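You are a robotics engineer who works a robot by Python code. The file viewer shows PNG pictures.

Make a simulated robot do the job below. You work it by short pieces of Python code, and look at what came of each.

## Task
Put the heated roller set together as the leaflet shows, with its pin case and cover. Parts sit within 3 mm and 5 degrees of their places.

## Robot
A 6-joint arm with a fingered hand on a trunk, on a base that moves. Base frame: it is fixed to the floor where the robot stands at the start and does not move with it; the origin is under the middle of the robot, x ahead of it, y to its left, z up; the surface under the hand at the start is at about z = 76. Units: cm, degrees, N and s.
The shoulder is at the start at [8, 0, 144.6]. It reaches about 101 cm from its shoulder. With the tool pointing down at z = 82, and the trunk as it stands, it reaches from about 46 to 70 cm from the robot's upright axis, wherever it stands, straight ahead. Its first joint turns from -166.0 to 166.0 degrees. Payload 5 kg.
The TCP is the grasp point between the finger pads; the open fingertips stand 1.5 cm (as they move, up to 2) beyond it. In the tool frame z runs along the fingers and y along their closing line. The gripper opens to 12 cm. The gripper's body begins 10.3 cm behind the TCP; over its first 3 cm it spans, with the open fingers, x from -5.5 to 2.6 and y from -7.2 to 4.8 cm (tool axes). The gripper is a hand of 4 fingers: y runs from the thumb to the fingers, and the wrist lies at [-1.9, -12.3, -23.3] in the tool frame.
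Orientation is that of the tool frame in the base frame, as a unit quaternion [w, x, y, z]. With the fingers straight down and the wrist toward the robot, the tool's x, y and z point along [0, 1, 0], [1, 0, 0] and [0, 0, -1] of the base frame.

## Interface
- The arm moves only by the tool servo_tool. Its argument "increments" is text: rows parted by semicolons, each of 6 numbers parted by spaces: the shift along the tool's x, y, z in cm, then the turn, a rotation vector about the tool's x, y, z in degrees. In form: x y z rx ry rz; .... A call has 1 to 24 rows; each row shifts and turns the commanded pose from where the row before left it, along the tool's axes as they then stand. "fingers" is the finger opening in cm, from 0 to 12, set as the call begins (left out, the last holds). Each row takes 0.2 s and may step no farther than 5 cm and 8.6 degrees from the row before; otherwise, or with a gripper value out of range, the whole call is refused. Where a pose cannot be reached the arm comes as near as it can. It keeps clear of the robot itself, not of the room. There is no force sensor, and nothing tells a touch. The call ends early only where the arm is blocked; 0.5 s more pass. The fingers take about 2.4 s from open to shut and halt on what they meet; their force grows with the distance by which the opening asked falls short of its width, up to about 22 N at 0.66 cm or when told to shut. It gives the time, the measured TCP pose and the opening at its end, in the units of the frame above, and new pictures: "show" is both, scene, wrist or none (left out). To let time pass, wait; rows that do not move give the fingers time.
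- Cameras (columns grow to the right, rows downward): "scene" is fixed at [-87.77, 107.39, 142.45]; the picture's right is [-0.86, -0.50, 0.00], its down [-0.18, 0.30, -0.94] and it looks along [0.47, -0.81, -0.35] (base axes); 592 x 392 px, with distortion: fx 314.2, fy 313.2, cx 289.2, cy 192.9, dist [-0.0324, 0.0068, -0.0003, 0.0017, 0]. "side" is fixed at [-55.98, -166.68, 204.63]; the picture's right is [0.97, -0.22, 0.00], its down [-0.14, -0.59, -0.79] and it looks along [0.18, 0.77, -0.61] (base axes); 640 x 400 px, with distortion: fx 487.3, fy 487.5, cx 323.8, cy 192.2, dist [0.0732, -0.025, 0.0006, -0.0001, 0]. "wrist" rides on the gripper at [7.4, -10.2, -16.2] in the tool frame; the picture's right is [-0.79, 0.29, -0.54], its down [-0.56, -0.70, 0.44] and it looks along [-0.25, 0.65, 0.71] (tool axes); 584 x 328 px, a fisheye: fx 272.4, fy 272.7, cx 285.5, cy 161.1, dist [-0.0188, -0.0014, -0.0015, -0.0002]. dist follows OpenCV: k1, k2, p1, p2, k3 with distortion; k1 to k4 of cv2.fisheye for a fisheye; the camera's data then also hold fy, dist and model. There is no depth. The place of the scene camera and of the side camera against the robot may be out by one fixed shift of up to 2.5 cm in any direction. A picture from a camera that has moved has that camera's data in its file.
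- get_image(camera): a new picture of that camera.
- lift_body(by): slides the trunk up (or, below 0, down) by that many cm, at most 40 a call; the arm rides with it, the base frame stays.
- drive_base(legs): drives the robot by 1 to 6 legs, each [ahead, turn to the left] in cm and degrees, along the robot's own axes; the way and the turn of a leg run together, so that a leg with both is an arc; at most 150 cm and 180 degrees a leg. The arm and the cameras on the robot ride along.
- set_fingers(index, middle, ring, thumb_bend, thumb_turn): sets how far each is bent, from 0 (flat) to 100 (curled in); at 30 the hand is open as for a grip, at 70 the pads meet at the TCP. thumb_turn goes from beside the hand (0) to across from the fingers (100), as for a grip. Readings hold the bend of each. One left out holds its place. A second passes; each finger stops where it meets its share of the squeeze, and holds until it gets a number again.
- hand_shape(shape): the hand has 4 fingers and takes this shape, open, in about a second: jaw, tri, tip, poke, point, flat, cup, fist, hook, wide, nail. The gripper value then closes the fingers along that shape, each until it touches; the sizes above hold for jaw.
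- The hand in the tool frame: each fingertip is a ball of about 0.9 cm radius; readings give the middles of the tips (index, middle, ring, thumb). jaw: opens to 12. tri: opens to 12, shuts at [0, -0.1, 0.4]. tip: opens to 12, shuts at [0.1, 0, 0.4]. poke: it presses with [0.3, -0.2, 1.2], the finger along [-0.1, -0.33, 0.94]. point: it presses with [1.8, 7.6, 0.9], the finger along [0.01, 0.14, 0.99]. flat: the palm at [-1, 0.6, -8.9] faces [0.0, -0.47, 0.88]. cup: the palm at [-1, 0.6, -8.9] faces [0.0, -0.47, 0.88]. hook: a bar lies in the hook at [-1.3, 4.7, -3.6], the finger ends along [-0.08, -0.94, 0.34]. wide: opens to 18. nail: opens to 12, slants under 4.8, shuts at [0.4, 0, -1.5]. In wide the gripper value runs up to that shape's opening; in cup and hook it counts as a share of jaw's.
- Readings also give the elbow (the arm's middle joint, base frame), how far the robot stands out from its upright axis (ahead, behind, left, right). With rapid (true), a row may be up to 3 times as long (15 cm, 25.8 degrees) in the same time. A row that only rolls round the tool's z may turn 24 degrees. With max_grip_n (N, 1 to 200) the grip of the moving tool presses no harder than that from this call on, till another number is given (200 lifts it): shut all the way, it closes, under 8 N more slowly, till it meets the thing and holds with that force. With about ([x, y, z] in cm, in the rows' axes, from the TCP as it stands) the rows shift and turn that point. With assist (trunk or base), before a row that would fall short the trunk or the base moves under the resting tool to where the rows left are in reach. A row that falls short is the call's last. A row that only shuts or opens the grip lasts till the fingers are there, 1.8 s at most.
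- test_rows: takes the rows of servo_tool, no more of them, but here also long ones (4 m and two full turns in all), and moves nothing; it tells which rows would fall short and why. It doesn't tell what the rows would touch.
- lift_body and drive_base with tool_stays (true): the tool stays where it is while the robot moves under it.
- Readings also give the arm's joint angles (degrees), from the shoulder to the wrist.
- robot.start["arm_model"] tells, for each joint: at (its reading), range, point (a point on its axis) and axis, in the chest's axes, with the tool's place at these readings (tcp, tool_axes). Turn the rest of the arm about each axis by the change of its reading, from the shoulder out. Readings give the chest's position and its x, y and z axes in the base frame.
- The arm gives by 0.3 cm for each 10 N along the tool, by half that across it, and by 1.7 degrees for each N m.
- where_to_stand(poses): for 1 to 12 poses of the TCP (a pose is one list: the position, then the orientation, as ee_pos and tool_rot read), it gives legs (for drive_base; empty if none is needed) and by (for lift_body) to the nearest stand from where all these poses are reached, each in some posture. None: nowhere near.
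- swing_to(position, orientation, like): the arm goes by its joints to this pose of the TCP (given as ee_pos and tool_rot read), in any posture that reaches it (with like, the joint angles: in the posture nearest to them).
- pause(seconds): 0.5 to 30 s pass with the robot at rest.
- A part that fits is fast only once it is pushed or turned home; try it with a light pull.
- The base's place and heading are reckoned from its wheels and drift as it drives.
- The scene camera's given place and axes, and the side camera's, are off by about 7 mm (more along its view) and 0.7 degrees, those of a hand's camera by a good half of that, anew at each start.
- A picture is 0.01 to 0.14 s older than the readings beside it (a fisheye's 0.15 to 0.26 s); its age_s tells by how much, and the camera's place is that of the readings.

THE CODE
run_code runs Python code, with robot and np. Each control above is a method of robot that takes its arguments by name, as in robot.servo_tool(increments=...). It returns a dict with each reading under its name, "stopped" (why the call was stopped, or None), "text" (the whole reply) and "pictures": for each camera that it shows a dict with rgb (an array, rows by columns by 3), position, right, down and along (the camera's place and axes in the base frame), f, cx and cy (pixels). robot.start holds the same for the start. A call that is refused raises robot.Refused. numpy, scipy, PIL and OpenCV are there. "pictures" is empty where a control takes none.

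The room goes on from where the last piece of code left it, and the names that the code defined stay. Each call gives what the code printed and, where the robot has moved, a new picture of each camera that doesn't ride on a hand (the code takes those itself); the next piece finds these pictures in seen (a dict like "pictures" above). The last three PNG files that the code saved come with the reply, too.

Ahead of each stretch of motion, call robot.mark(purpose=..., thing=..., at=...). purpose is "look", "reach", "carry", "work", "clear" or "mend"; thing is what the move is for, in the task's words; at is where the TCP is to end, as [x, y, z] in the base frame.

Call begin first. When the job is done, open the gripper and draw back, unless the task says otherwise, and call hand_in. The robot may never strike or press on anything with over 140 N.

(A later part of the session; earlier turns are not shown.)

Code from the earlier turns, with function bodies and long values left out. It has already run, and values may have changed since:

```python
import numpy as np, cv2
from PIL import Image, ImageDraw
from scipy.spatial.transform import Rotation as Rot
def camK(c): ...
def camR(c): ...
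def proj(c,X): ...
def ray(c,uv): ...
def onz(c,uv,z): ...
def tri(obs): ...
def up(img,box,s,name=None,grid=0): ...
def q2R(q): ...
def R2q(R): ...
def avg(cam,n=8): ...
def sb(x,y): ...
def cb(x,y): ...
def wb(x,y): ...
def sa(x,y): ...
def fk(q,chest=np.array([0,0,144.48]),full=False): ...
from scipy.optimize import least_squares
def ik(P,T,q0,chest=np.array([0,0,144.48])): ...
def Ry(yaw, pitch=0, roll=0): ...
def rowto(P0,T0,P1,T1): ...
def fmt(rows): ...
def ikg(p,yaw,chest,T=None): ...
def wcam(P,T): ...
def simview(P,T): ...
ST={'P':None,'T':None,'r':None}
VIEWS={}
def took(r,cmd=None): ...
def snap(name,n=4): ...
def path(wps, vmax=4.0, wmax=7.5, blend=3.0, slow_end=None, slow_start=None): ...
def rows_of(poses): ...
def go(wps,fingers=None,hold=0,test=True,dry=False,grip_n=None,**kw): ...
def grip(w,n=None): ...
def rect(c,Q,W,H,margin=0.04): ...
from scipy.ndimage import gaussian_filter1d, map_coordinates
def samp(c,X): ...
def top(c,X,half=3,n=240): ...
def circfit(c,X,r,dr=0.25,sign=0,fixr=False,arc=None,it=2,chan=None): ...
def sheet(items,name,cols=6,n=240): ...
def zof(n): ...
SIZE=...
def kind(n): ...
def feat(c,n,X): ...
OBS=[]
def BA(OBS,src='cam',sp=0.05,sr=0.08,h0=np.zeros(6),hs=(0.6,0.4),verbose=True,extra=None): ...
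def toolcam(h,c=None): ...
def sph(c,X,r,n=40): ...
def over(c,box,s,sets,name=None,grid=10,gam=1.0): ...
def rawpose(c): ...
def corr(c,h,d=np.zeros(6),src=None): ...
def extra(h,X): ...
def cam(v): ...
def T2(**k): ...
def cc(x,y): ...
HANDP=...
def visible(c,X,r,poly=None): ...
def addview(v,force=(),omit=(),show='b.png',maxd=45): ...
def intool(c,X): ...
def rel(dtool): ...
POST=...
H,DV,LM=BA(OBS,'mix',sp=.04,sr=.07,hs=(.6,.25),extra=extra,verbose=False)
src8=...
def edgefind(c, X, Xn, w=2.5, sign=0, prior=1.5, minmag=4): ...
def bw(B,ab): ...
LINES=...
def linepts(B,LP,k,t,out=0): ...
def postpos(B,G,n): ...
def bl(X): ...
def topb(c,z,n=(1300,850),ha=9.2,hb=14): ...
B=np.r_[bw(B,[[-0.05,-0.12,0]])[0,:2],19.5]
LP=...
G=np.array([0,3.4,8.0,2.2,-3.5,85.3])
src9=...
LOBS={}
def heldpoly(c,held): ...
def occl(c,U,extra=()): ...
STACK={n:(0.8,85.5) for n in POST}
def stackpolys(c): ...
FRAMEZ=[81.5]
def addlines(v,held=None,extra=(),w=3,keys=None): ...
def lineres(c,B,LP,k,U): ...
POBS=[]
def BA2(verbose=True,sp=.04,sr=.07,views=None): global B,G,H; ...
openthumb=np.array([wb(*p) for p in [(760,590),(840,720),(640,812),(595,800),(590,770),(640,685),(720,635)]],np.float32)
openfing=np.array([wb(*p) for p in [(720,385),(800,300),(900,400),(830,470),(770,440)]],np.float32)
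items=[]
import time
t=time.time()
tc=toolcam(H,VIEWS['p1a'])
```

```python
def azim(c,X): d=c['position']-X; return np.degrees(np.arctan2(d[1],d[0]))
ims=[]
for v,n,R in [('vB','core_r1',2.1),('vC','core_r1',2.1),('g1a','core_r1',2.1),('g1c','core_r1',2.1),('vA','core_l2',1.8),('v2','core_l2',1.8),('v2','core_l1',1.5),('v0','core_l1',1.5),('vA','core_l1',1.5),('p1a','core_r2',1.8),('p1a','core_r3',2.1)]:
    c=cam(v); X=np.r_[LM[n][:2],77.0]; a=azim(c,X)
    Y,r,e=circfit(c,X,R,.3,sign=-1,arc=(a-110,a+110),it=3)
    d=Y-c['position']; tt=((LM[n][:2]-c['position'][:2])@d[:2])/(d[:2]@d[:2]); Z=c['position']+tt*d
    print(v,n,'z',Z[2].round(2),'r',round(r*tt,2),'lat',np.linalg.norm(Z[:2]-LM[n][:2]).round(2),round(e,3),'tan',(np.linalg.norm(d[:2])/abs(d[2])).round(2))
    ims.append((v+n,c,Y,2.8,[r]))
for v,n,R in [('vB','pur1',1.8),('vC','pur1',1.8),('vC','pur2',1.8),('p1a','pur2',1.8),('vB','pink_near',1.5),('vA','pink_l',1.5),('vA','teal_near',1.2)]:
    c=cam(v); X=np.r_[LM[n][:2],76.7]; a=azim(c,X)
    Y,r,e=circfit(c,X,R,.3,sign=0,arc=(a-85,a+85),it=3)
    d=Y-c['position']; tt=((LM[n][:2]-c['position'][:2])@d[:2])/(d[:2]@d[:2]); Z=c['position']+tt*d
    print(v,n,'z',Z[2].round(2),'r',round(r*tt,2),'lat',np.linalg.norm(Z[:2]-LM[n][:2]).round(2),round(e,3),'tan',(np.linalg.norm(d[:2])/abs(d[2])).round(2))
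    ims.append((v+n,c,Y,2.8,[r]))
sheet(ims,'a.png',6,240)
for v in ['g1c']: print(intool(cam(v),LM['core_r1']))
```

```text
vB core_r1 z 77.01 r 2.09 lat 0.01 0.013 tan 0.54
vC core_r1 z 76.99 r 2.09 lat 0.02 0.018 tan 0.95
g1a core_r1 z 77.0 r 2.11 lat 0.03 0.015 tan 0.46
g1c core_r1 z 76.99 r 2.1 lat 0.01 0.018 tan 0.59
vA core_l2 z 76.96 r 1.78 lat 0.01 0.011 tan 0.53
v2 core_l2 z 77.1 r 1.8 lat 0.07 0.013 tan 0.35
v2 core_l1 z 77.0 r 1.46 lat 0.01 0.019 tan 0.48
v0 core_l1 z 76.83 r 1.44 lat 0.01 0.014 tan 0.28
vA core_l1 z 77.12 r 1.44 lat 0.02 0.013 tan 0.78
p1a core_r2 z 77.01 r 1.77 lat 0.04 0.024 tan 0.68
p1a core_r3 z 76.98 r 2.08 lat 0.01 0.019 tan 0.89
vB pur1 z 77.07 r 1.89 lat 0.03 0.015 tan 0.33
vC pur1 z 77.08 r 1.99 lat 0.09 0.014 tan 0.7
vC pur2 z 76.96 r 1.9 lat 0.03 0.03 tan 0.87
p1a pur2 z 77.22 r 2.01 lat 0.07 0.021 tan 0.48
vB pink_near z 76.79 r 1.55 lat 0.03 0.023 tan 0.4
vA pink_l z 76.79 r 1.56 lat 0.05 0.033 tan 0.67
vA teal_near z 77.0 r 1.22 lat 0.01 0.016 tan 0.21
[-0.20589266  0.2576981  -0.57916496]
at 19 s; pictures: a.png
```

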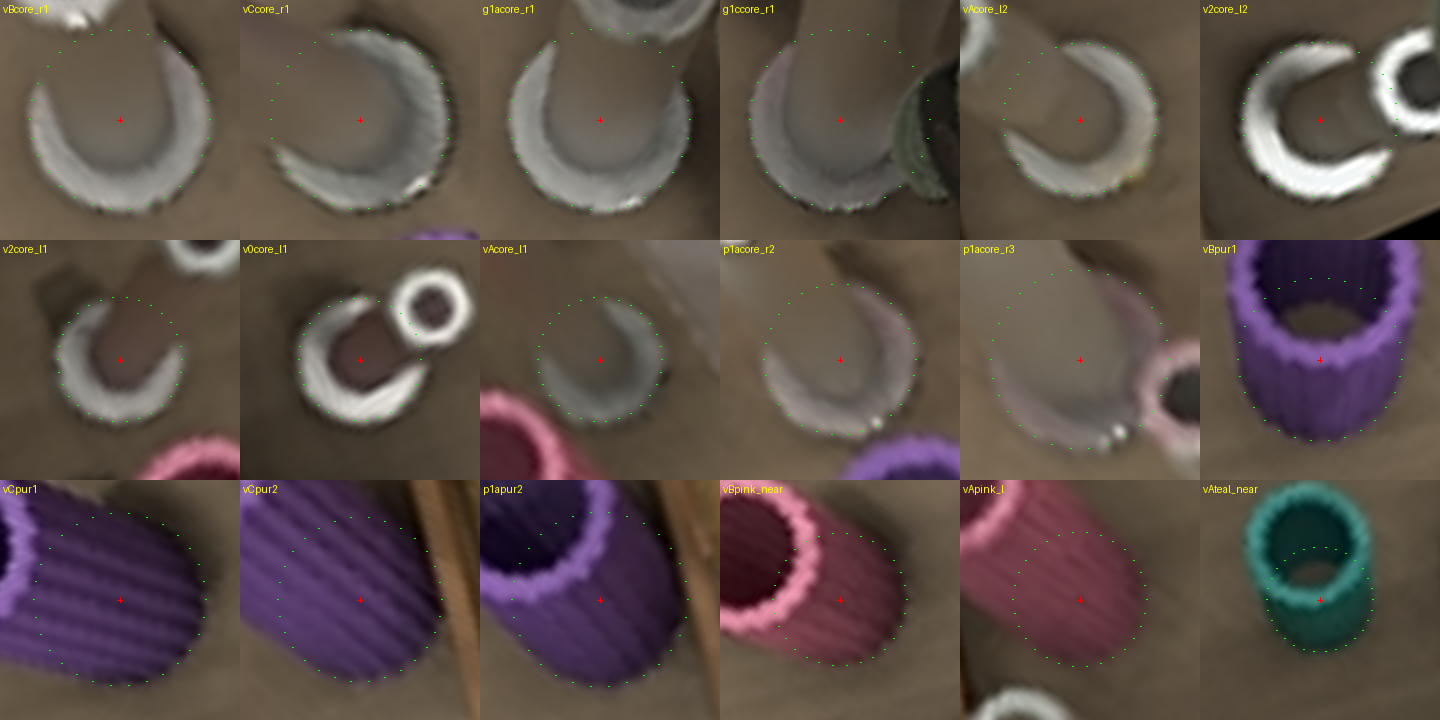

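```python
src10=r'''
def axisR(p):
    a=np.array([p[3],p[4],1.]); a/=np.linalg.norm(a); v=np.cross([0,0,1.],a)
    return Rot.from_rotvec(v).as_matrix() if np.linalg.norm(v)>1e-9 else np.eye(3)
def ring(p,r,d,an):
    an=np.radians(an); return np.array(p[:3])+np.c_[r*np.cos(an),r*np.sin(an),0*an+d]@axisR(p).T
def silh(p,r,ds,side,cp):
    R=axisR(p); q=R.T@(cp-np.array(p[:3])); a0=np.arctan2(q[1],q[0]); a=a0+side*np.arccos(r/np.hypot(q[0],q[1]))
    return np.array(p[:3])+np.c_[0*ds+r*np.cos(a),0*ds+r*np.sin(a),ds]@R.T
def curvepts(p,cv,cp,out=0):
    if cv['t']=='ring': return ring(p,cv['r']+out*np.sign(cv['r']),cv['d'],np.linspace(*cv['an'],cv.get('n',24)))
    return silh(p,cv['r']+out,np.linspace(*cv['d'],cv.get('n',14)),cv['side'],cp)
def fitheld(tc,p0,curves,zs=0.05,ws=(5,3,2,1.5),tilts=0.2,show=None,box=(215,180,325,275),sc=12,gam=.8):
    p=np.array(p0,float); cp=tc['position']
    for w in ws:
        E=[edgefind(tc,curvepts(p,cv,cp),curvepts(p,cv,cp,.1),w=w,sign=cv.get('sign',0),minmag=cv.get('mag',3)) for cv in curves]
        def f(x):
            r=[[(x[2]-p0[2])/zs],(x[3:5]-np.array(p0[3:5]))/tilts,(x[:2]-np.array(p0[:2]))/1.0]
            for cv,(U,N,b,ok,t) in zip(curves,E): r.append((((proj(tc,curvepts(x,cv,cp))-U)*N).sum(1)*np.clip(b/10,0,1)*cv.get('w',1))[ok]/0.4)
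            return np.concatenate(r)
        s=least_squares(f,p,loss='cauchy',f_scale=1.0); p=s.x
    if show:
        im=over(tc,box,sc,[(curvepts(p,cv,cp),'red') for cv in curves],None,gam=gam); d=ImageDraw.Draw(im)
        for U,N,b,ok,t in E:
            for u in U[ok]:
                x,y=(u[0]-box[0]+.5)*sc,(u[1]-box[1]+.5)*sc; d.rectangle([x-1,y-1,x+1,y+1],fill=(0,255,0))
        im.save(show)
    print('held',p[:3].round(2),'tilt',np.degrees(p[3:5]).round(1),'n',[int(e[3].sum()) for e in E],'res',[round(float(np.median(np.abs(e[4][e[3]]))),2) if e[3].any() else None for e in E])
    return p
CORE=dict(ri=[.42,.6,.8],ro=[.8,1.05,1.3],rf=[1.46,1.78,2.09],L=6.52,Lf=6.25)
def corecurves(s,near='bottom'):
    a=-54
    return [dict(t='ring',r=CORE['ri'][s],d=0,an=(a-170,a+170),sign=0,n=36),
            dict(t='ring',r=CORE['rf'][s],d=CORE['Lf'],an=(a+85,a+125),n=8),
            dict(t='ring',r=CORE['rf'][s],d=CORE['L'] if near=='bottom' else CORE['Lf'],an=(a-65,a+75),n=26),
            dict(t='sil',r=CORE['ro'][s],d=(1.6,5.8),side=1,w=.7)]
def heldend(p,L): return np.array(p[:3])+axisR(p)[:,2]*L
'''
exec(src10)
tc=toolcam(H,VIEWS['g1c']); pc=fitheld(tc,[-0.2,0.25,-0.58,0,0],corecurves(2,'top'),ws=(2,1.5),show='b.png')
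tc=toolcam(H,VIEWS['p1a']); ph=fitheld(tc,[-0.1,0.1,-0.58,0,0],corecurves(2),show='a.png'); print(heldend(ph,6.52))
ph2=fitheld(tc,ph,corecurves(2),zs=.5,ws=(1.5,1.5)); print(heldend(ph2,6.52))
```

```text
held [-0.19  0.23 -0.59] tilt [0.  0.1] n [31, 8, 26, 14] res [0.28, 0.15, 0.24, 0.8]
held [-0.15  0.   -0.6 ] tilt [ 2.5 -1. ] n [35, 8, 26, 14] res [0.25, 0.12, 0.26, 0.43]
[ 0.14053133 -0.11381555  5.9109225 ]
held [-0.11 -0.05 -0.68] tilt [ 2.3 -0.9] n [35, 8, 26, 14] res [0.28, 0.13, 0.25, 0.42]
[ 0.15504459 -0.14372576  5.83200855]
at 19 s; pictures: b.png, a.png
```

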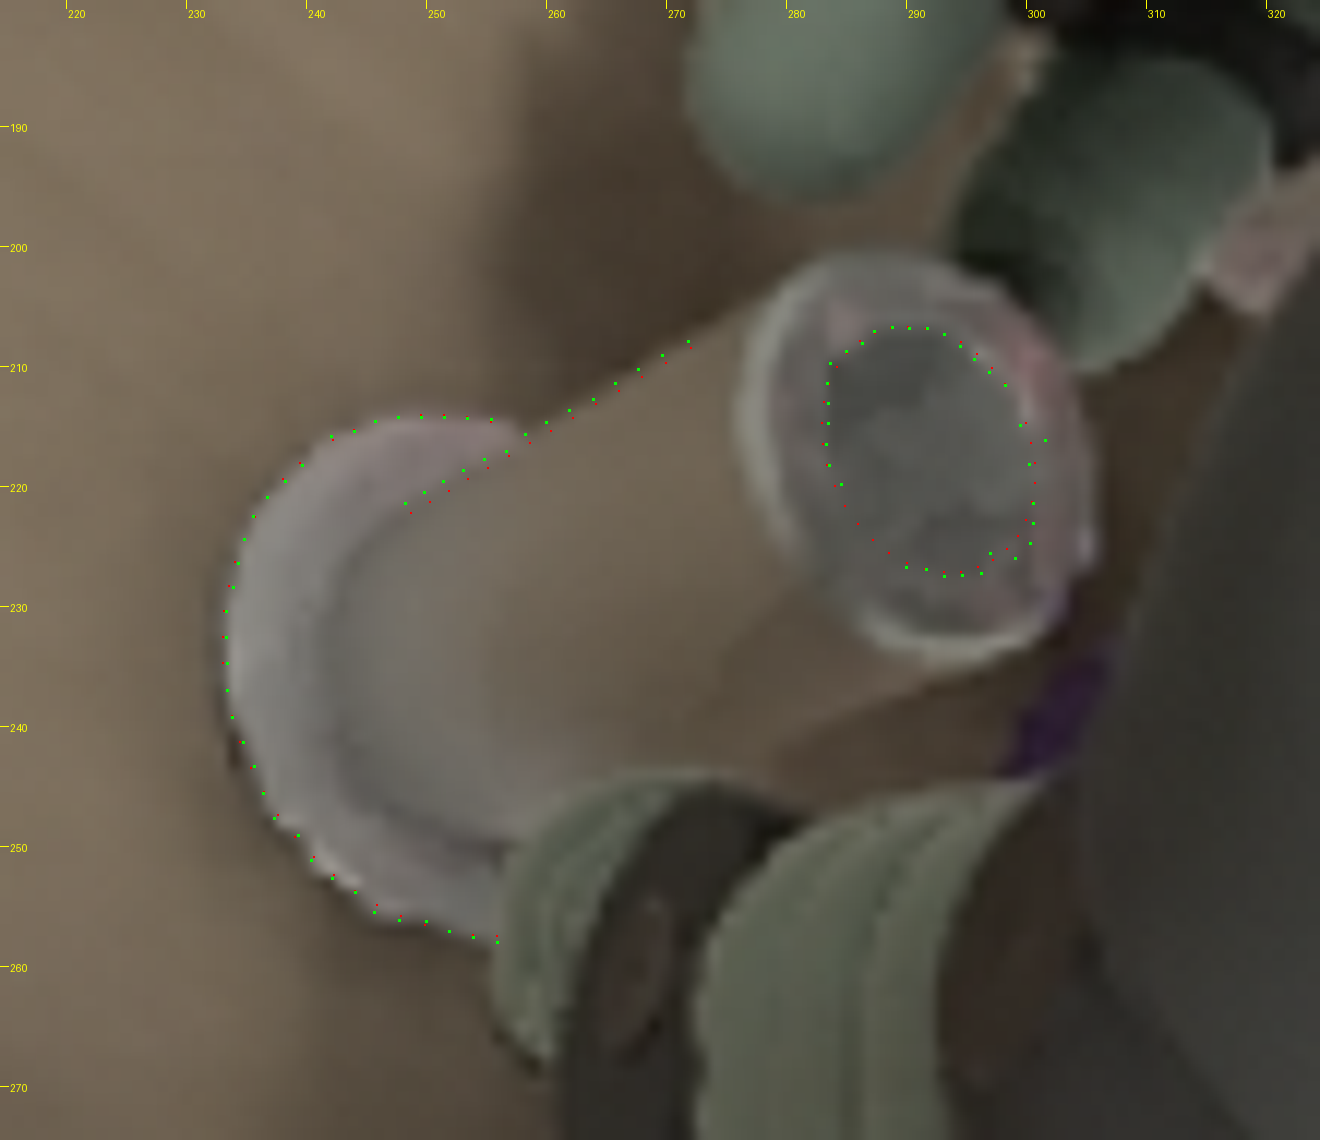

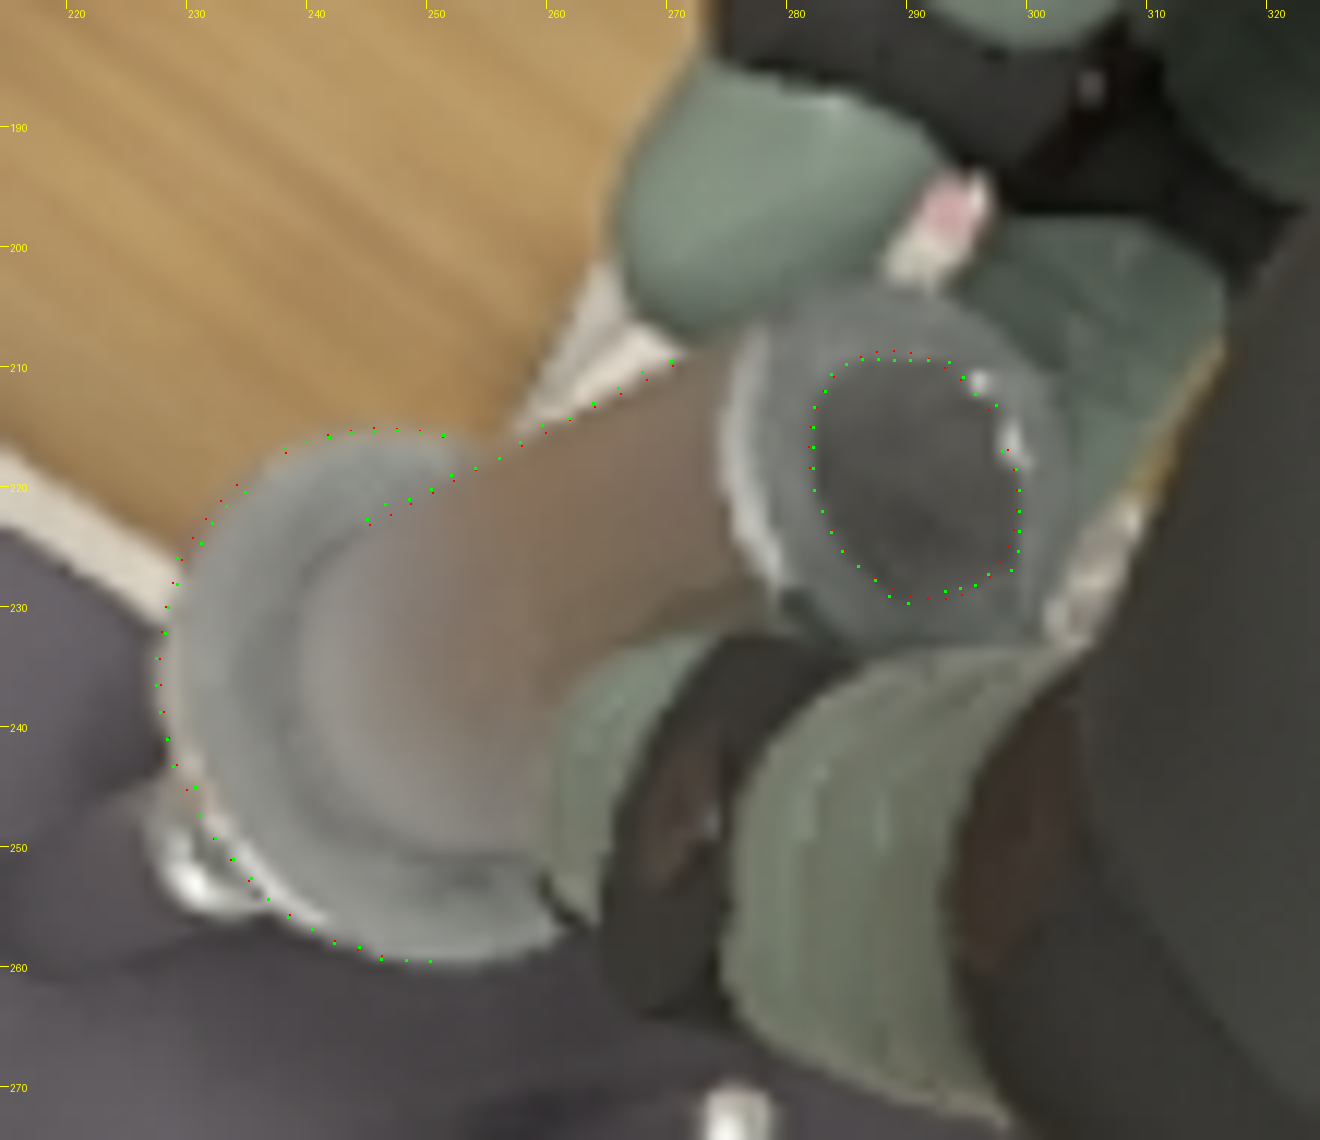

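```python
CORE['ro']=[.82,1.08,1.34]
src11=r'''
def localize(v,held=None,extra=(),force=(),omit=(),show=None,base=True,lmw=1.0):
    DV.pop(v,None)
    for it in range(2):
        addview(v,force=force,omit=omit,show=show)
        if base: n=addlines(v,held=held,extra=extra,w=3.5 if it==0 else 2)
        ob=[o for o in OBS if o[0]==v]
        def f(d):
            c=corr(VIEWS[v],H,d); r=[d[:3]/.12,d[3:]/.08]
            if ob: r.append(lmw*((proj(c,[LM[o[1]] for o in ob])-[o[2] for o in ob])/np.array([o[3] for o in ob])[:,None]).ravel())
            for k,U in LOBS.get(v,{}).items(): r.append(lineres(c,B,LP,k,U)/0.4)
            return np.concatenate(r)
        s=least_squares(f,DV.get(v,np.zeros(6)),loss='soft_l1',f_scale=1.5); DV[v]=s.x
    c=cam(v); e=proj(c,[LM[o[1]] for o in ob])-[o[2] for o in ob] if ob else np.zeros((1,2))
    print('loc',v,DV[v].round(2),'lm',len(ob),'rms',np.sqrt((e**2).mean()).round(2),{k:(len(U),round(float(np.median(lineres(c,B,LP,k,U))),2)) for k,U in LOBS.get(v,{}).items()},'true-cmd',(c['Pt']-c['Pc']).round(2))
    return c
def aim(c,p,L,target,level=True,gain=1.0):
    # command pose that puts the held part's lower end at target with its axis upright
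    a=c['Tt']@axisR(p)[:,2]; v=np.cross(a,[0,0,-1.]); dR=Rot.from_rotvec(v*gain).as_matrix() if level else np.eye(3)
    Tt=dR@c['Tt']; Pt=np.array(target)-Tt@heldend(p,L)
    return c['Pc']+(Pt-c['Pt']),dR@c['Tc']
def report(c,p,L,target):
    e=c['Pt']+c['Tt']@heldend(p,L); a=c['Tt']@axisR(p)[:,2]
    print('end',e.round(2),'off',(e-target).round(2),'lean',np.degrees(a[:2]).round(1)); return e-target
'''
exec(src11)
def ptop(n): return postpos(B,G,n)+[0,0,.18]
c=cam('p1a'); report(c,ph,6.52,ptop('pB0'))
go([aim(c,ph,6.52,ptop('pB0')+[0,0,.7])],vmax=2,hold=1)
snap('p1b',6); c=localize('p1b',held=[(2.4,5.9),(1.5,-1)])
ph=fitheld(toolcam(H,VIEWS['p1b']),ph,corecurves(2),show='a.png',ws=(2,1.5)); report(c,ph,6.52,ptop('pB0'))
up(c['rgb'],(0,0,584,328),2.5,'b.png')
```

```text
end [51.77 -9.84 90.28] off [-0.22  0.54  4.71] lean [-1.9  2.1]
t=20.2 pos [ 51.86 -10.31  92.24] err [-0.07  0.12 -0.26] [ 0.2  -0.15  0.05] grip 1.78 stopped None
loc p1b [ 0.08  0.18 -0.12  0.16 -0.1   0.35] lm 7 rms 0.16 {'pl': (24, -0.04), 'pf': (4, -0.12), 'wr': (6, -0.05), 'wf': (8, -0.11)} true-cmd [0.03 0.04 0.03]
held [-0.15 -0.   -0.61] tilt [ 2.7 -1. ] n [36, 8, 26, 14] res [0.29, 0.21, 0.29, 0.4]
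end [ 51.97 -10.46  86.62] off [-0.03 -0.08  1.05] lean [-0.1  0.4]
at 20 s; pictures: scene, side, a.png, b.png
```

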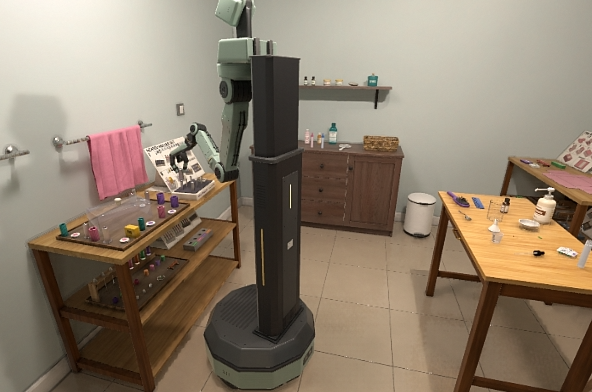

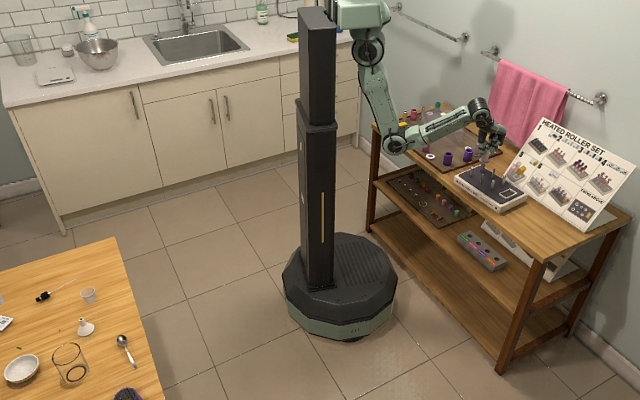

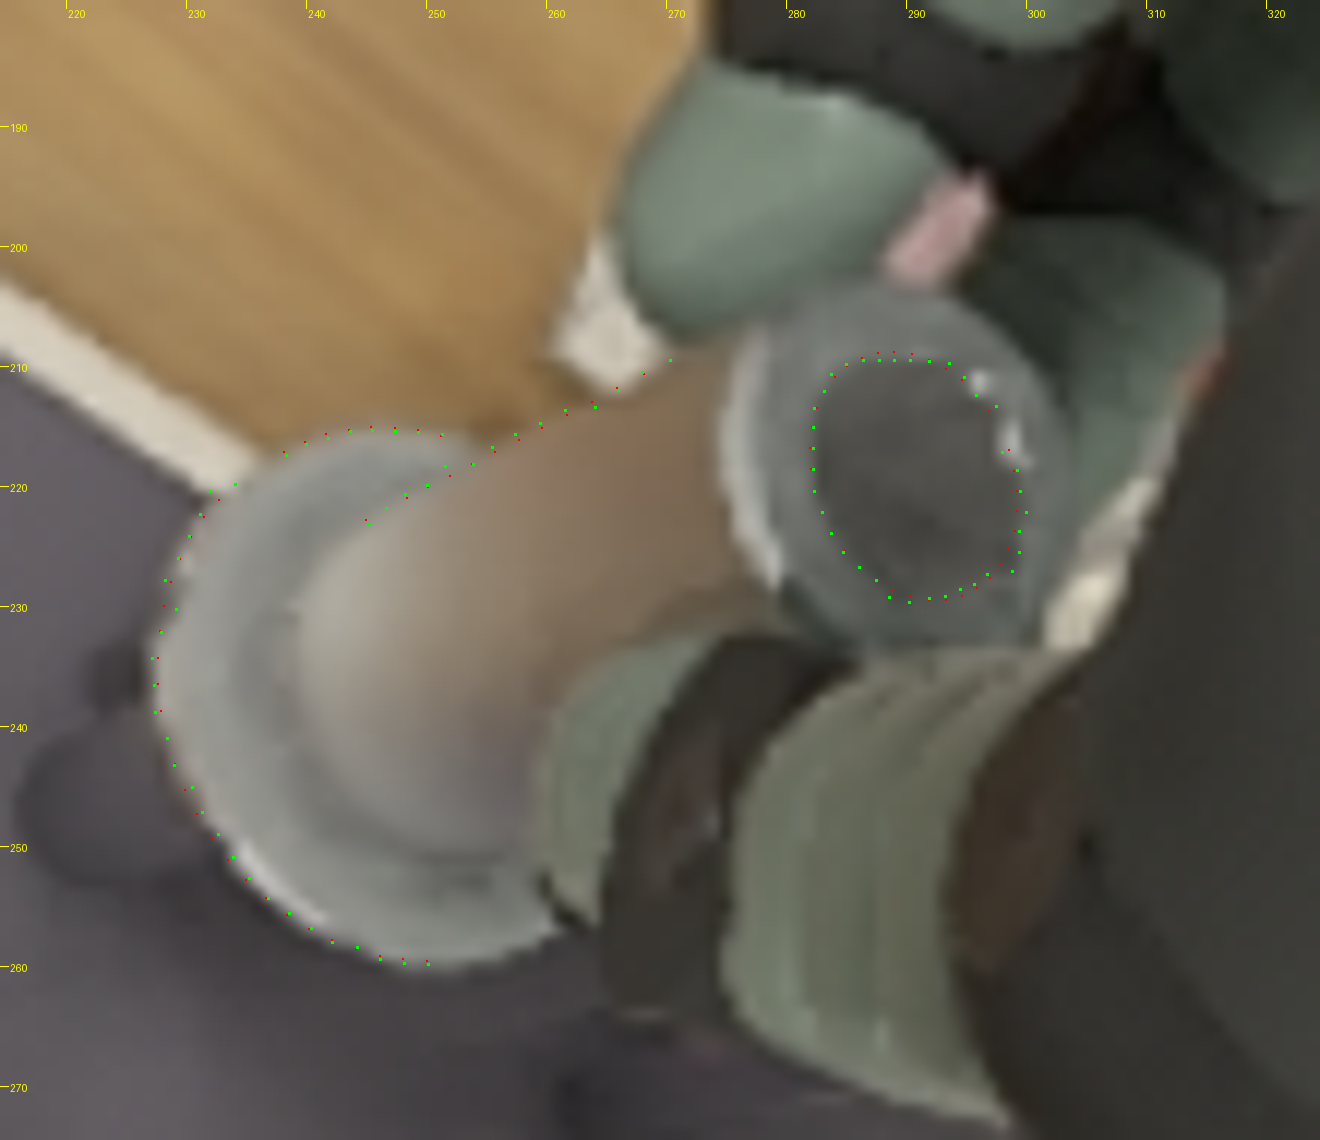

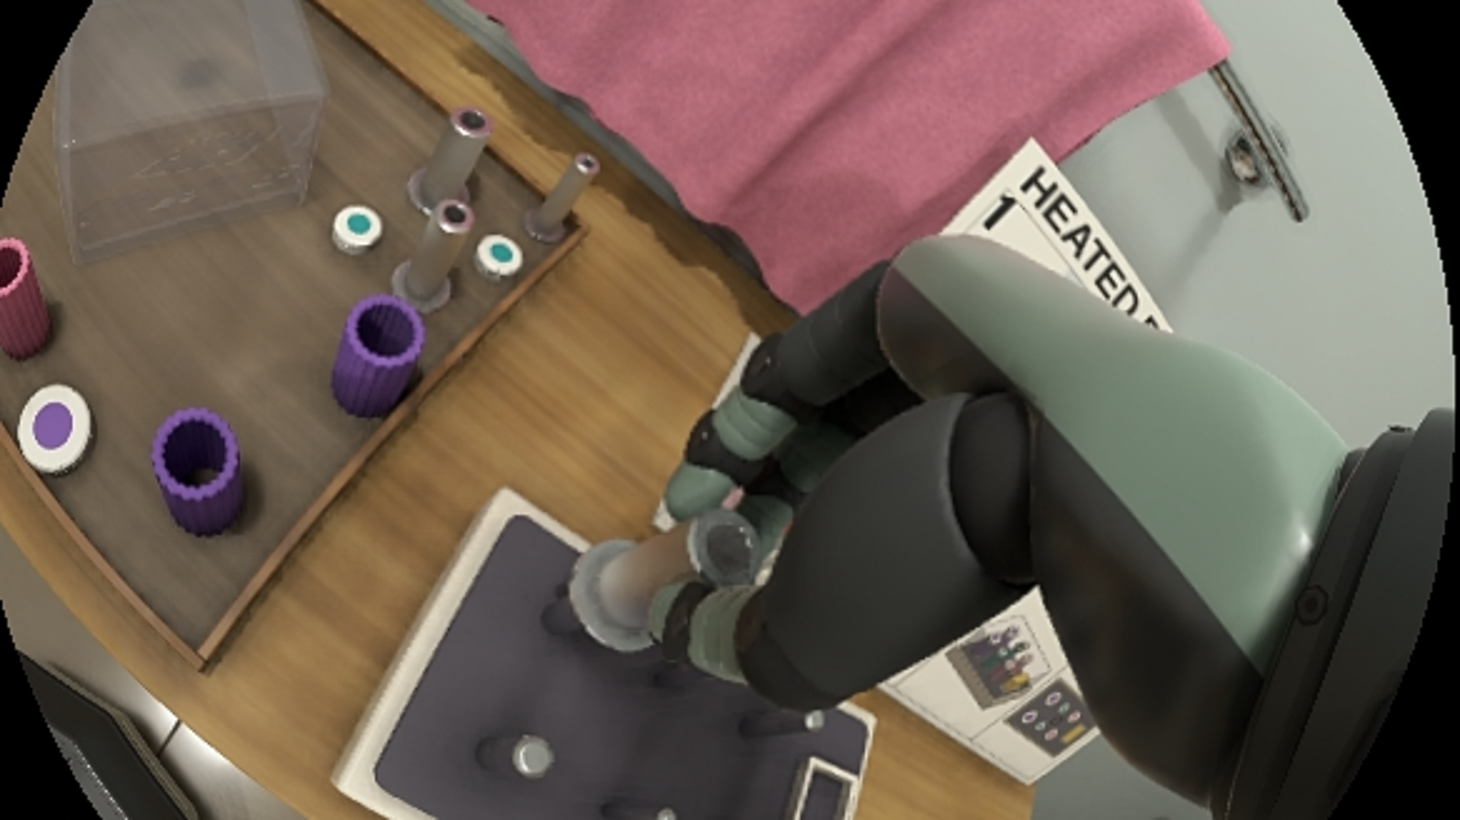

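```python
r=robot.pause(seconds=0.5); took(r,(ST['P'],ST['T']))
snap('p1c',6); c=localize('p1c',held=[(2.4,5.9),(1.5,-1)])
ph=fitheld(toolcam(H,VIEWS['p1c']),ph,corecurves(2),ws=(2,1.5)); report(c,ph,6.52,ptop('pB0'))
print(np.abs(VIEWS['p1c']['rgb']-VIEWS['p1b']['rgb']).mean())
```

```text
t=20.7 pos [ 51.86 -10.32  92.21] err [-0.07  0.11 -0.29] [ 0.29 -0.22  0.05] grip 1.78 stopped None
loc p1c [-0.19 -0.08 -0.14  0.07 -0.07 -0.06] lm 6 rms 0.1 {'pl': (24, 0.1), 'pf': (5, -0.15), 'wr': (6, -0.03), 'wf': (8, -0.1)} true-cmd [ 0.01 -0.02 -0.33]
held [-0.14 -0.01 -0.62] tilt [ 2.7 -1. ] n [36, 8, 26, 14] res [0.26, 0.18, 0.3, 0.39]
end [ 51.98 -10.54  86.27] off [-0.01 -0.16  0.69] lean [0.3 0.2]
4.5745926
at 21 s; pictures: scene, side
```

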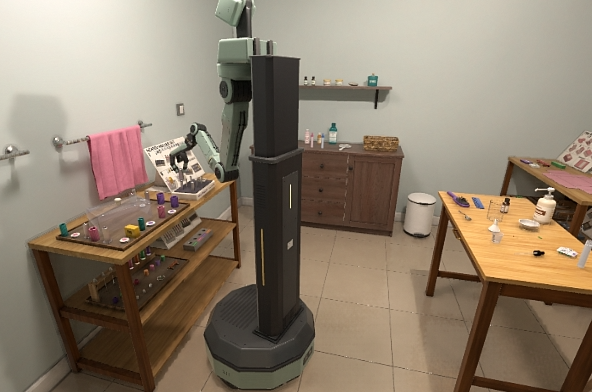

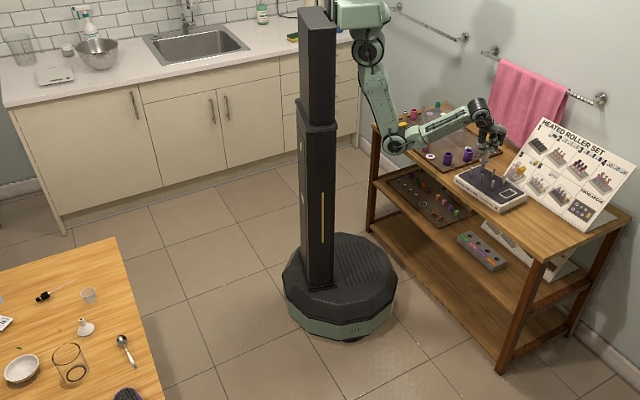

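```python
ph[2]=-.68; ph=fitheld(toolcam(H,VIEWS['p1c']),ph,corecurves(2),ws=(2,1.5),zs=.02); report(c,ph,6.52,ptop('pB0'))
go([aim(c,ph,6.52,ptop('pB0')+[0,0,.35]),aim(c,ph,6.52,ptop('pB0')+[0,0,-1.5])],vmax=.5,blend=.1,hold=3)
snap('p1d',6); c=localize('p1d',held=[(2.4,5.9),(1.5,-1)])
p2=fitheld(toolcam(H,VIEWS['p1d']),ph,corecurves(2),show='a.png',zs=.3); report(c,p2,6.52,ptop('pB0'))
```

```text
held [-0.12 -0.05 -0.68] tilt [ 2.6 -0.9] n [36, 8, 26, 14] res [0.25, 0.21, 0.28, 0.38]
end [ 51.95 -10.54  86.33] off [-0.04 -0.16  0.75] lean [0.4 0.1]
t=22.3 pos [ 52.1  -10.26  90.04] err [ 0.09 -0.   -0.21] [-0.06 -0.07  0.2 ] grip 1.65 stopped None
loc p1d [-0.09 -0.1  -0.17  0.02 -0.04 -0.08] lm 8 rms 0.13 {'pl': (24, 0.12), 'pf': (5, -0.05), 'wr': (6, -0.02), 'wf': (10, -0.04)} true-cmd [ 0.11 -0.05 -0.24]
held [-0.12 -0.06 -0.69] tilt [ 2.9 -1. ] n [34, 8, 26, 14] res [0.29, 0.42, 0.19, 0.15]
end [ 52.06 -10.4   84.18] off [ 0.06 -0.02 -1.4 ] lean [-0.2  0.2]
at 22 s; pictures: scene, side, a.png
```

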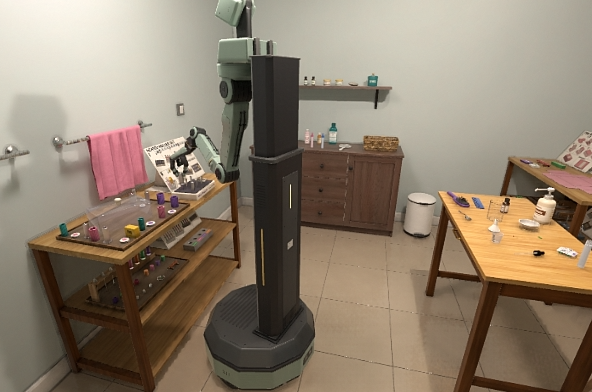

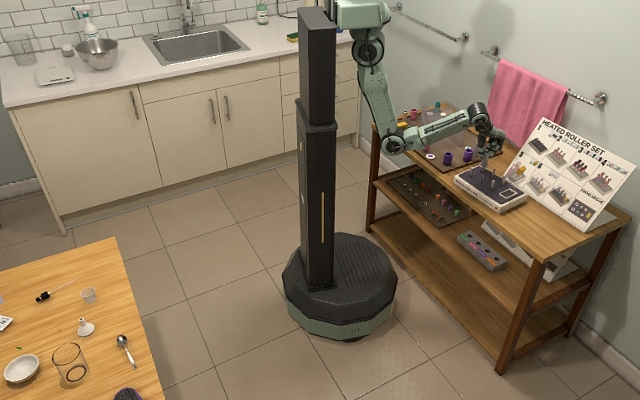

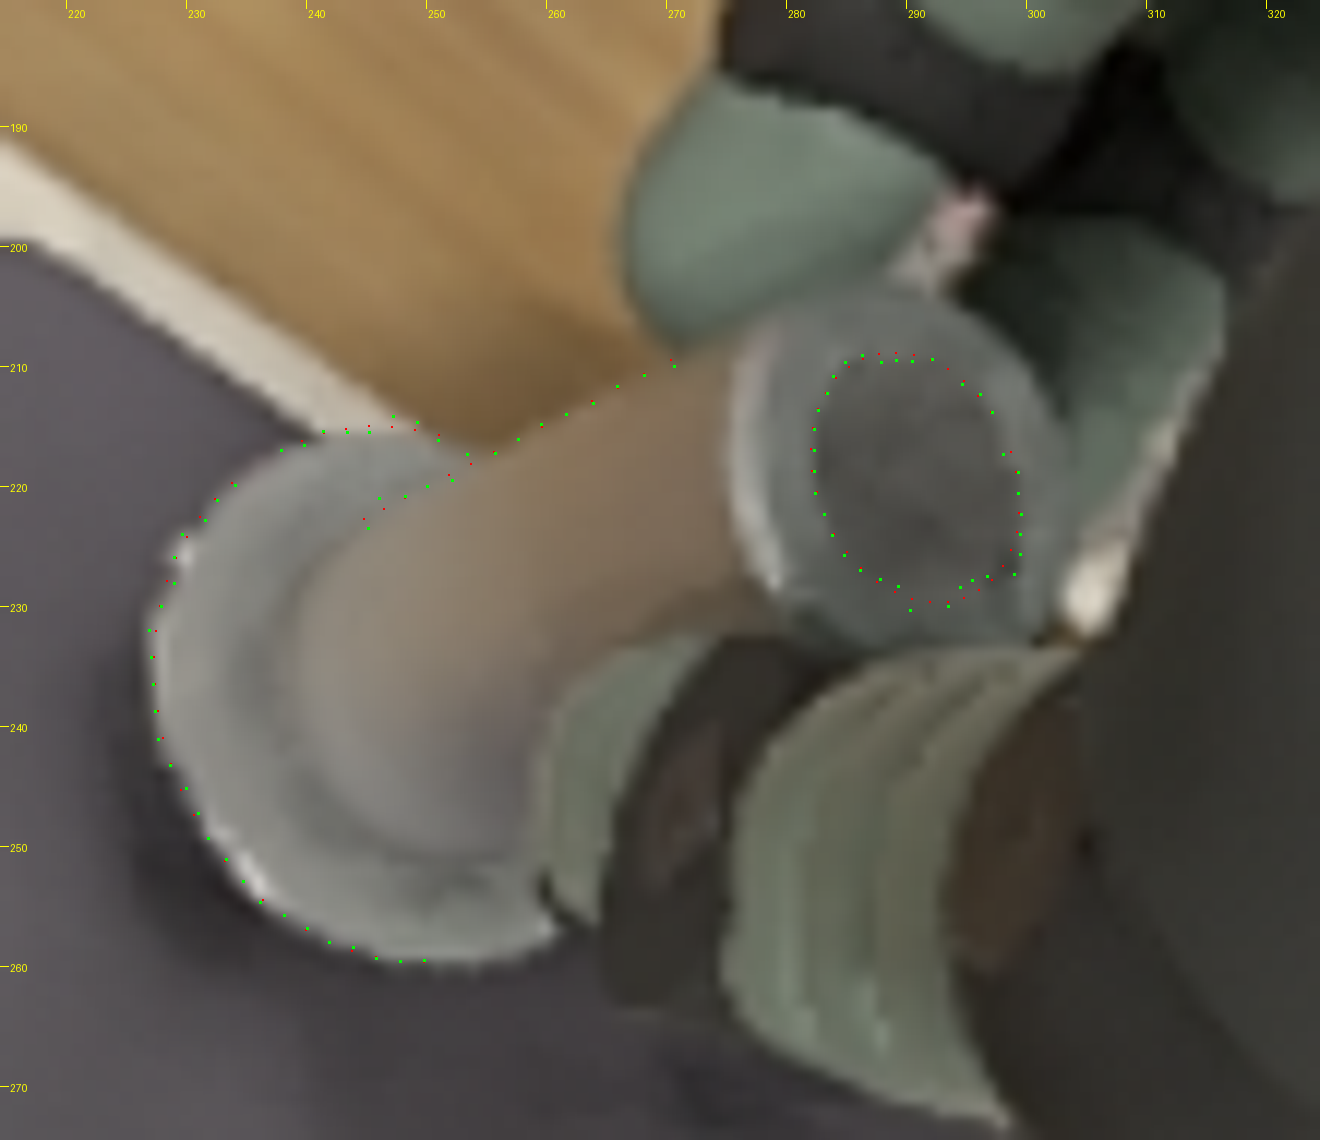

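```python
ph=p2
tg=np.r_[postpos(B,G,'pB0')[:2]+[0.03,0],80.35]
go([aim(c,ph,6.52,tg,level=False)],vmax=1.0,slow_end=(.4,.4),hold=3)
snap('p1e',6); c=localize('p1e',held=[(2.4,5.9),(1.5,-1)])
p2=fitheld(toolcam(H,VIEWS['p1e']),ph,corecurves(2),show='a.png',zs=.3); report(c,p2,6.52,tg); print(ST['r']['fingertips'])
```

```text
t=24.4 pos [ 52.05 -10.22  86.35] err [ 0.07  0.02 -0.06] [-0.06 -0.07  0.2 ] grip 1.66 stopped None
loc p1e [-0.09 -0.14 -0.23  0.01 -0.04 -0.1 ] lm 6 rms 0.11 {'pl': (24, 0.02), 'pf': (6, -0.15), 'wr': (6, 0.07), 'wf': (10, -0.05)} true-cmd [ 0.08 -0.06 -0.12]
held [-0.07 -0.17 -0.92] tilt [1.8 0.2] n [33, 8, 26, 14] res [0.23, 0.59, 0.22, 0.42]
end [ 52.04 -10.43  80.7 ] off [ 0.01 -0.05  0.35] lean [ 1.3 -0.4]
[[1.06, 1.53, 0.53], [-1.21, 1.57, 0.53], [-3.27, -0.52, -7.77], [0.04, -2.24, 0.25]]
at 24 s; pictures: scene, side, a.png
```

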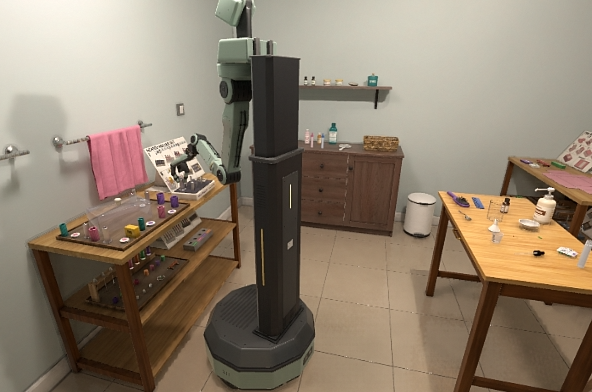

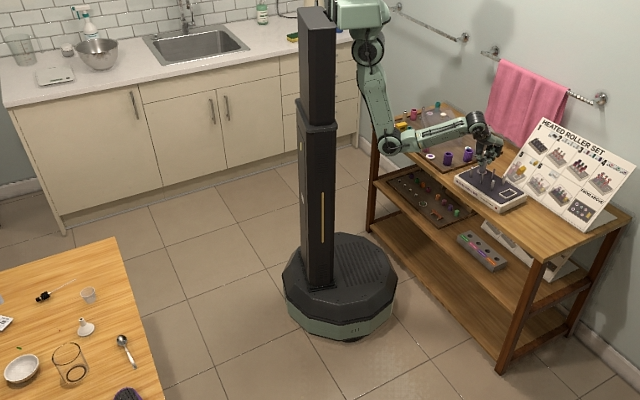

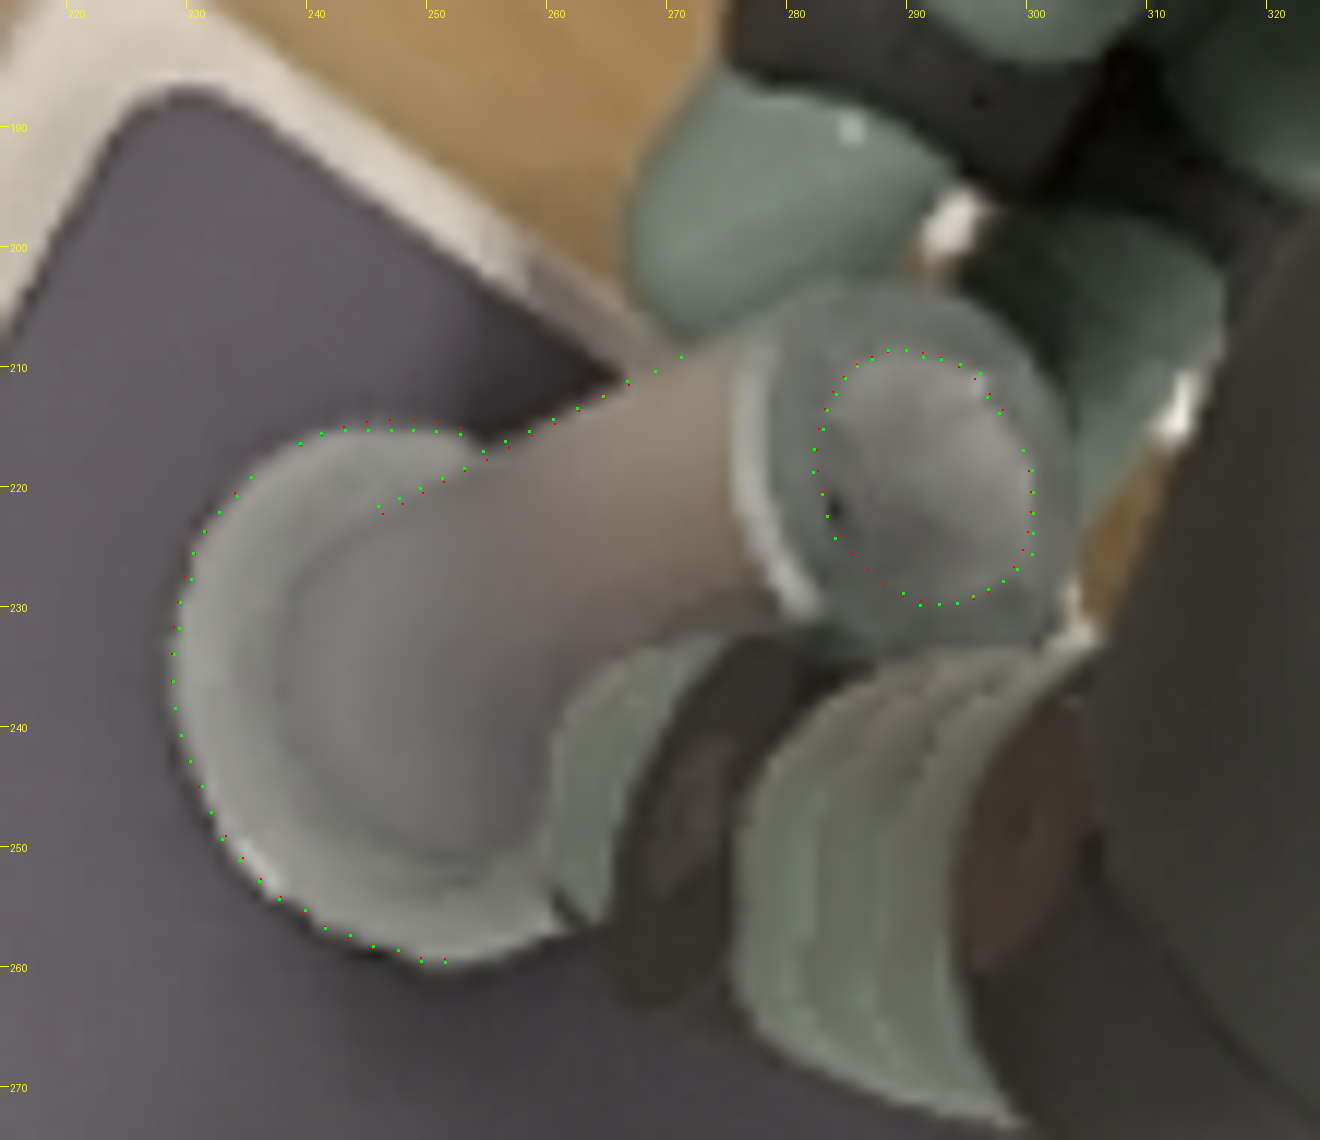

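```python
robot.mark(purpose='clear',thing='thick core',at=[52,-10.2,91])
grip(4.2); snap('p1f',6); c=localize('p1f',held=[(2.4,5.9),(1.5,-1)])
p2=fitheld(toolcam(H,VIEWS['p1f']),ph,corecurves(2,'top'),zs=.3); report(c,p2,6.52,tg)
STACK['pB0']=(2.1,87.2)
BIAS=np.array([0.05,-0.03,-0.28])
robot.mark(purpose='reach',thing='medium core',at=[59.2,8.2,82.5])
X=LM['core_r2']; P=ST['P']
go([(np.r_[P[:2],91.5],ST['T']),(np.r_[X[:2]+[-.5,-3],91],Ry(20)),(np.r_[X[:2],86.6]-BIAS,Ry(20))],fingers=4.0,hold=3,blend=3)
snap('g2a',6); c=localize('g2a',force=['core_r2'],show='b.png',base=False); up(c['rgb'],(0,0,584,328),2.5,'a.png')
print(intool(c,LM['core_r2']))
```

```text
t=25.8 pos [ 52.05 -10.21  86.2 ] err [ 0.07  0.03 -0.21] [-0.06 -0.07  0.2 ] grip 4.14 stopped None
  tips [[1.12, 2.99, 0.43], [-1.11, 3.0, 0.51], [-3.29, -0.86, -6.75], [0.04, -3.24, 0.32]] [55.0, 56.0, 96.0, 56.0, 100.0]
loc p1f [-0.04 -0.07 -0.2  -0.02 -0.1  -0.08] lm 5 rms 0.13 {'pl': (24, 0.04), 'pf': (6, -0.11), 'wr': (6, 0.09), 'wf': (11, -0.03)} true-cmd [ 0.09 -0.08 -0.28]
held [ 0.06 -0.27 -1.27] tilt [ 2.  -0.5] n [32, 8, 26, 14] res [0.3, 0.13, 0.18, 0.1]
end [ 51.81 -10.37  80.88] off [-0.21  0.01  0.53] lean [ 0.5 -0.5]
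t=28.3 pos [59.31  8.09 86.77] err [ 0.01 -0.07 -0.11] [-0.04 -0.25  0.04] grip 3.92 stopped None
loc g2a [-0.1  -0.02 -0.01  0.02  0.03 -0.04] lm 4 rms 0.18 {} true-cmd [-0.   -0.07 -0.14]
[0.02977432 0.04660836 3.4886681 ]
at 28 s; pictures: scene, side, b.png, a.png
```

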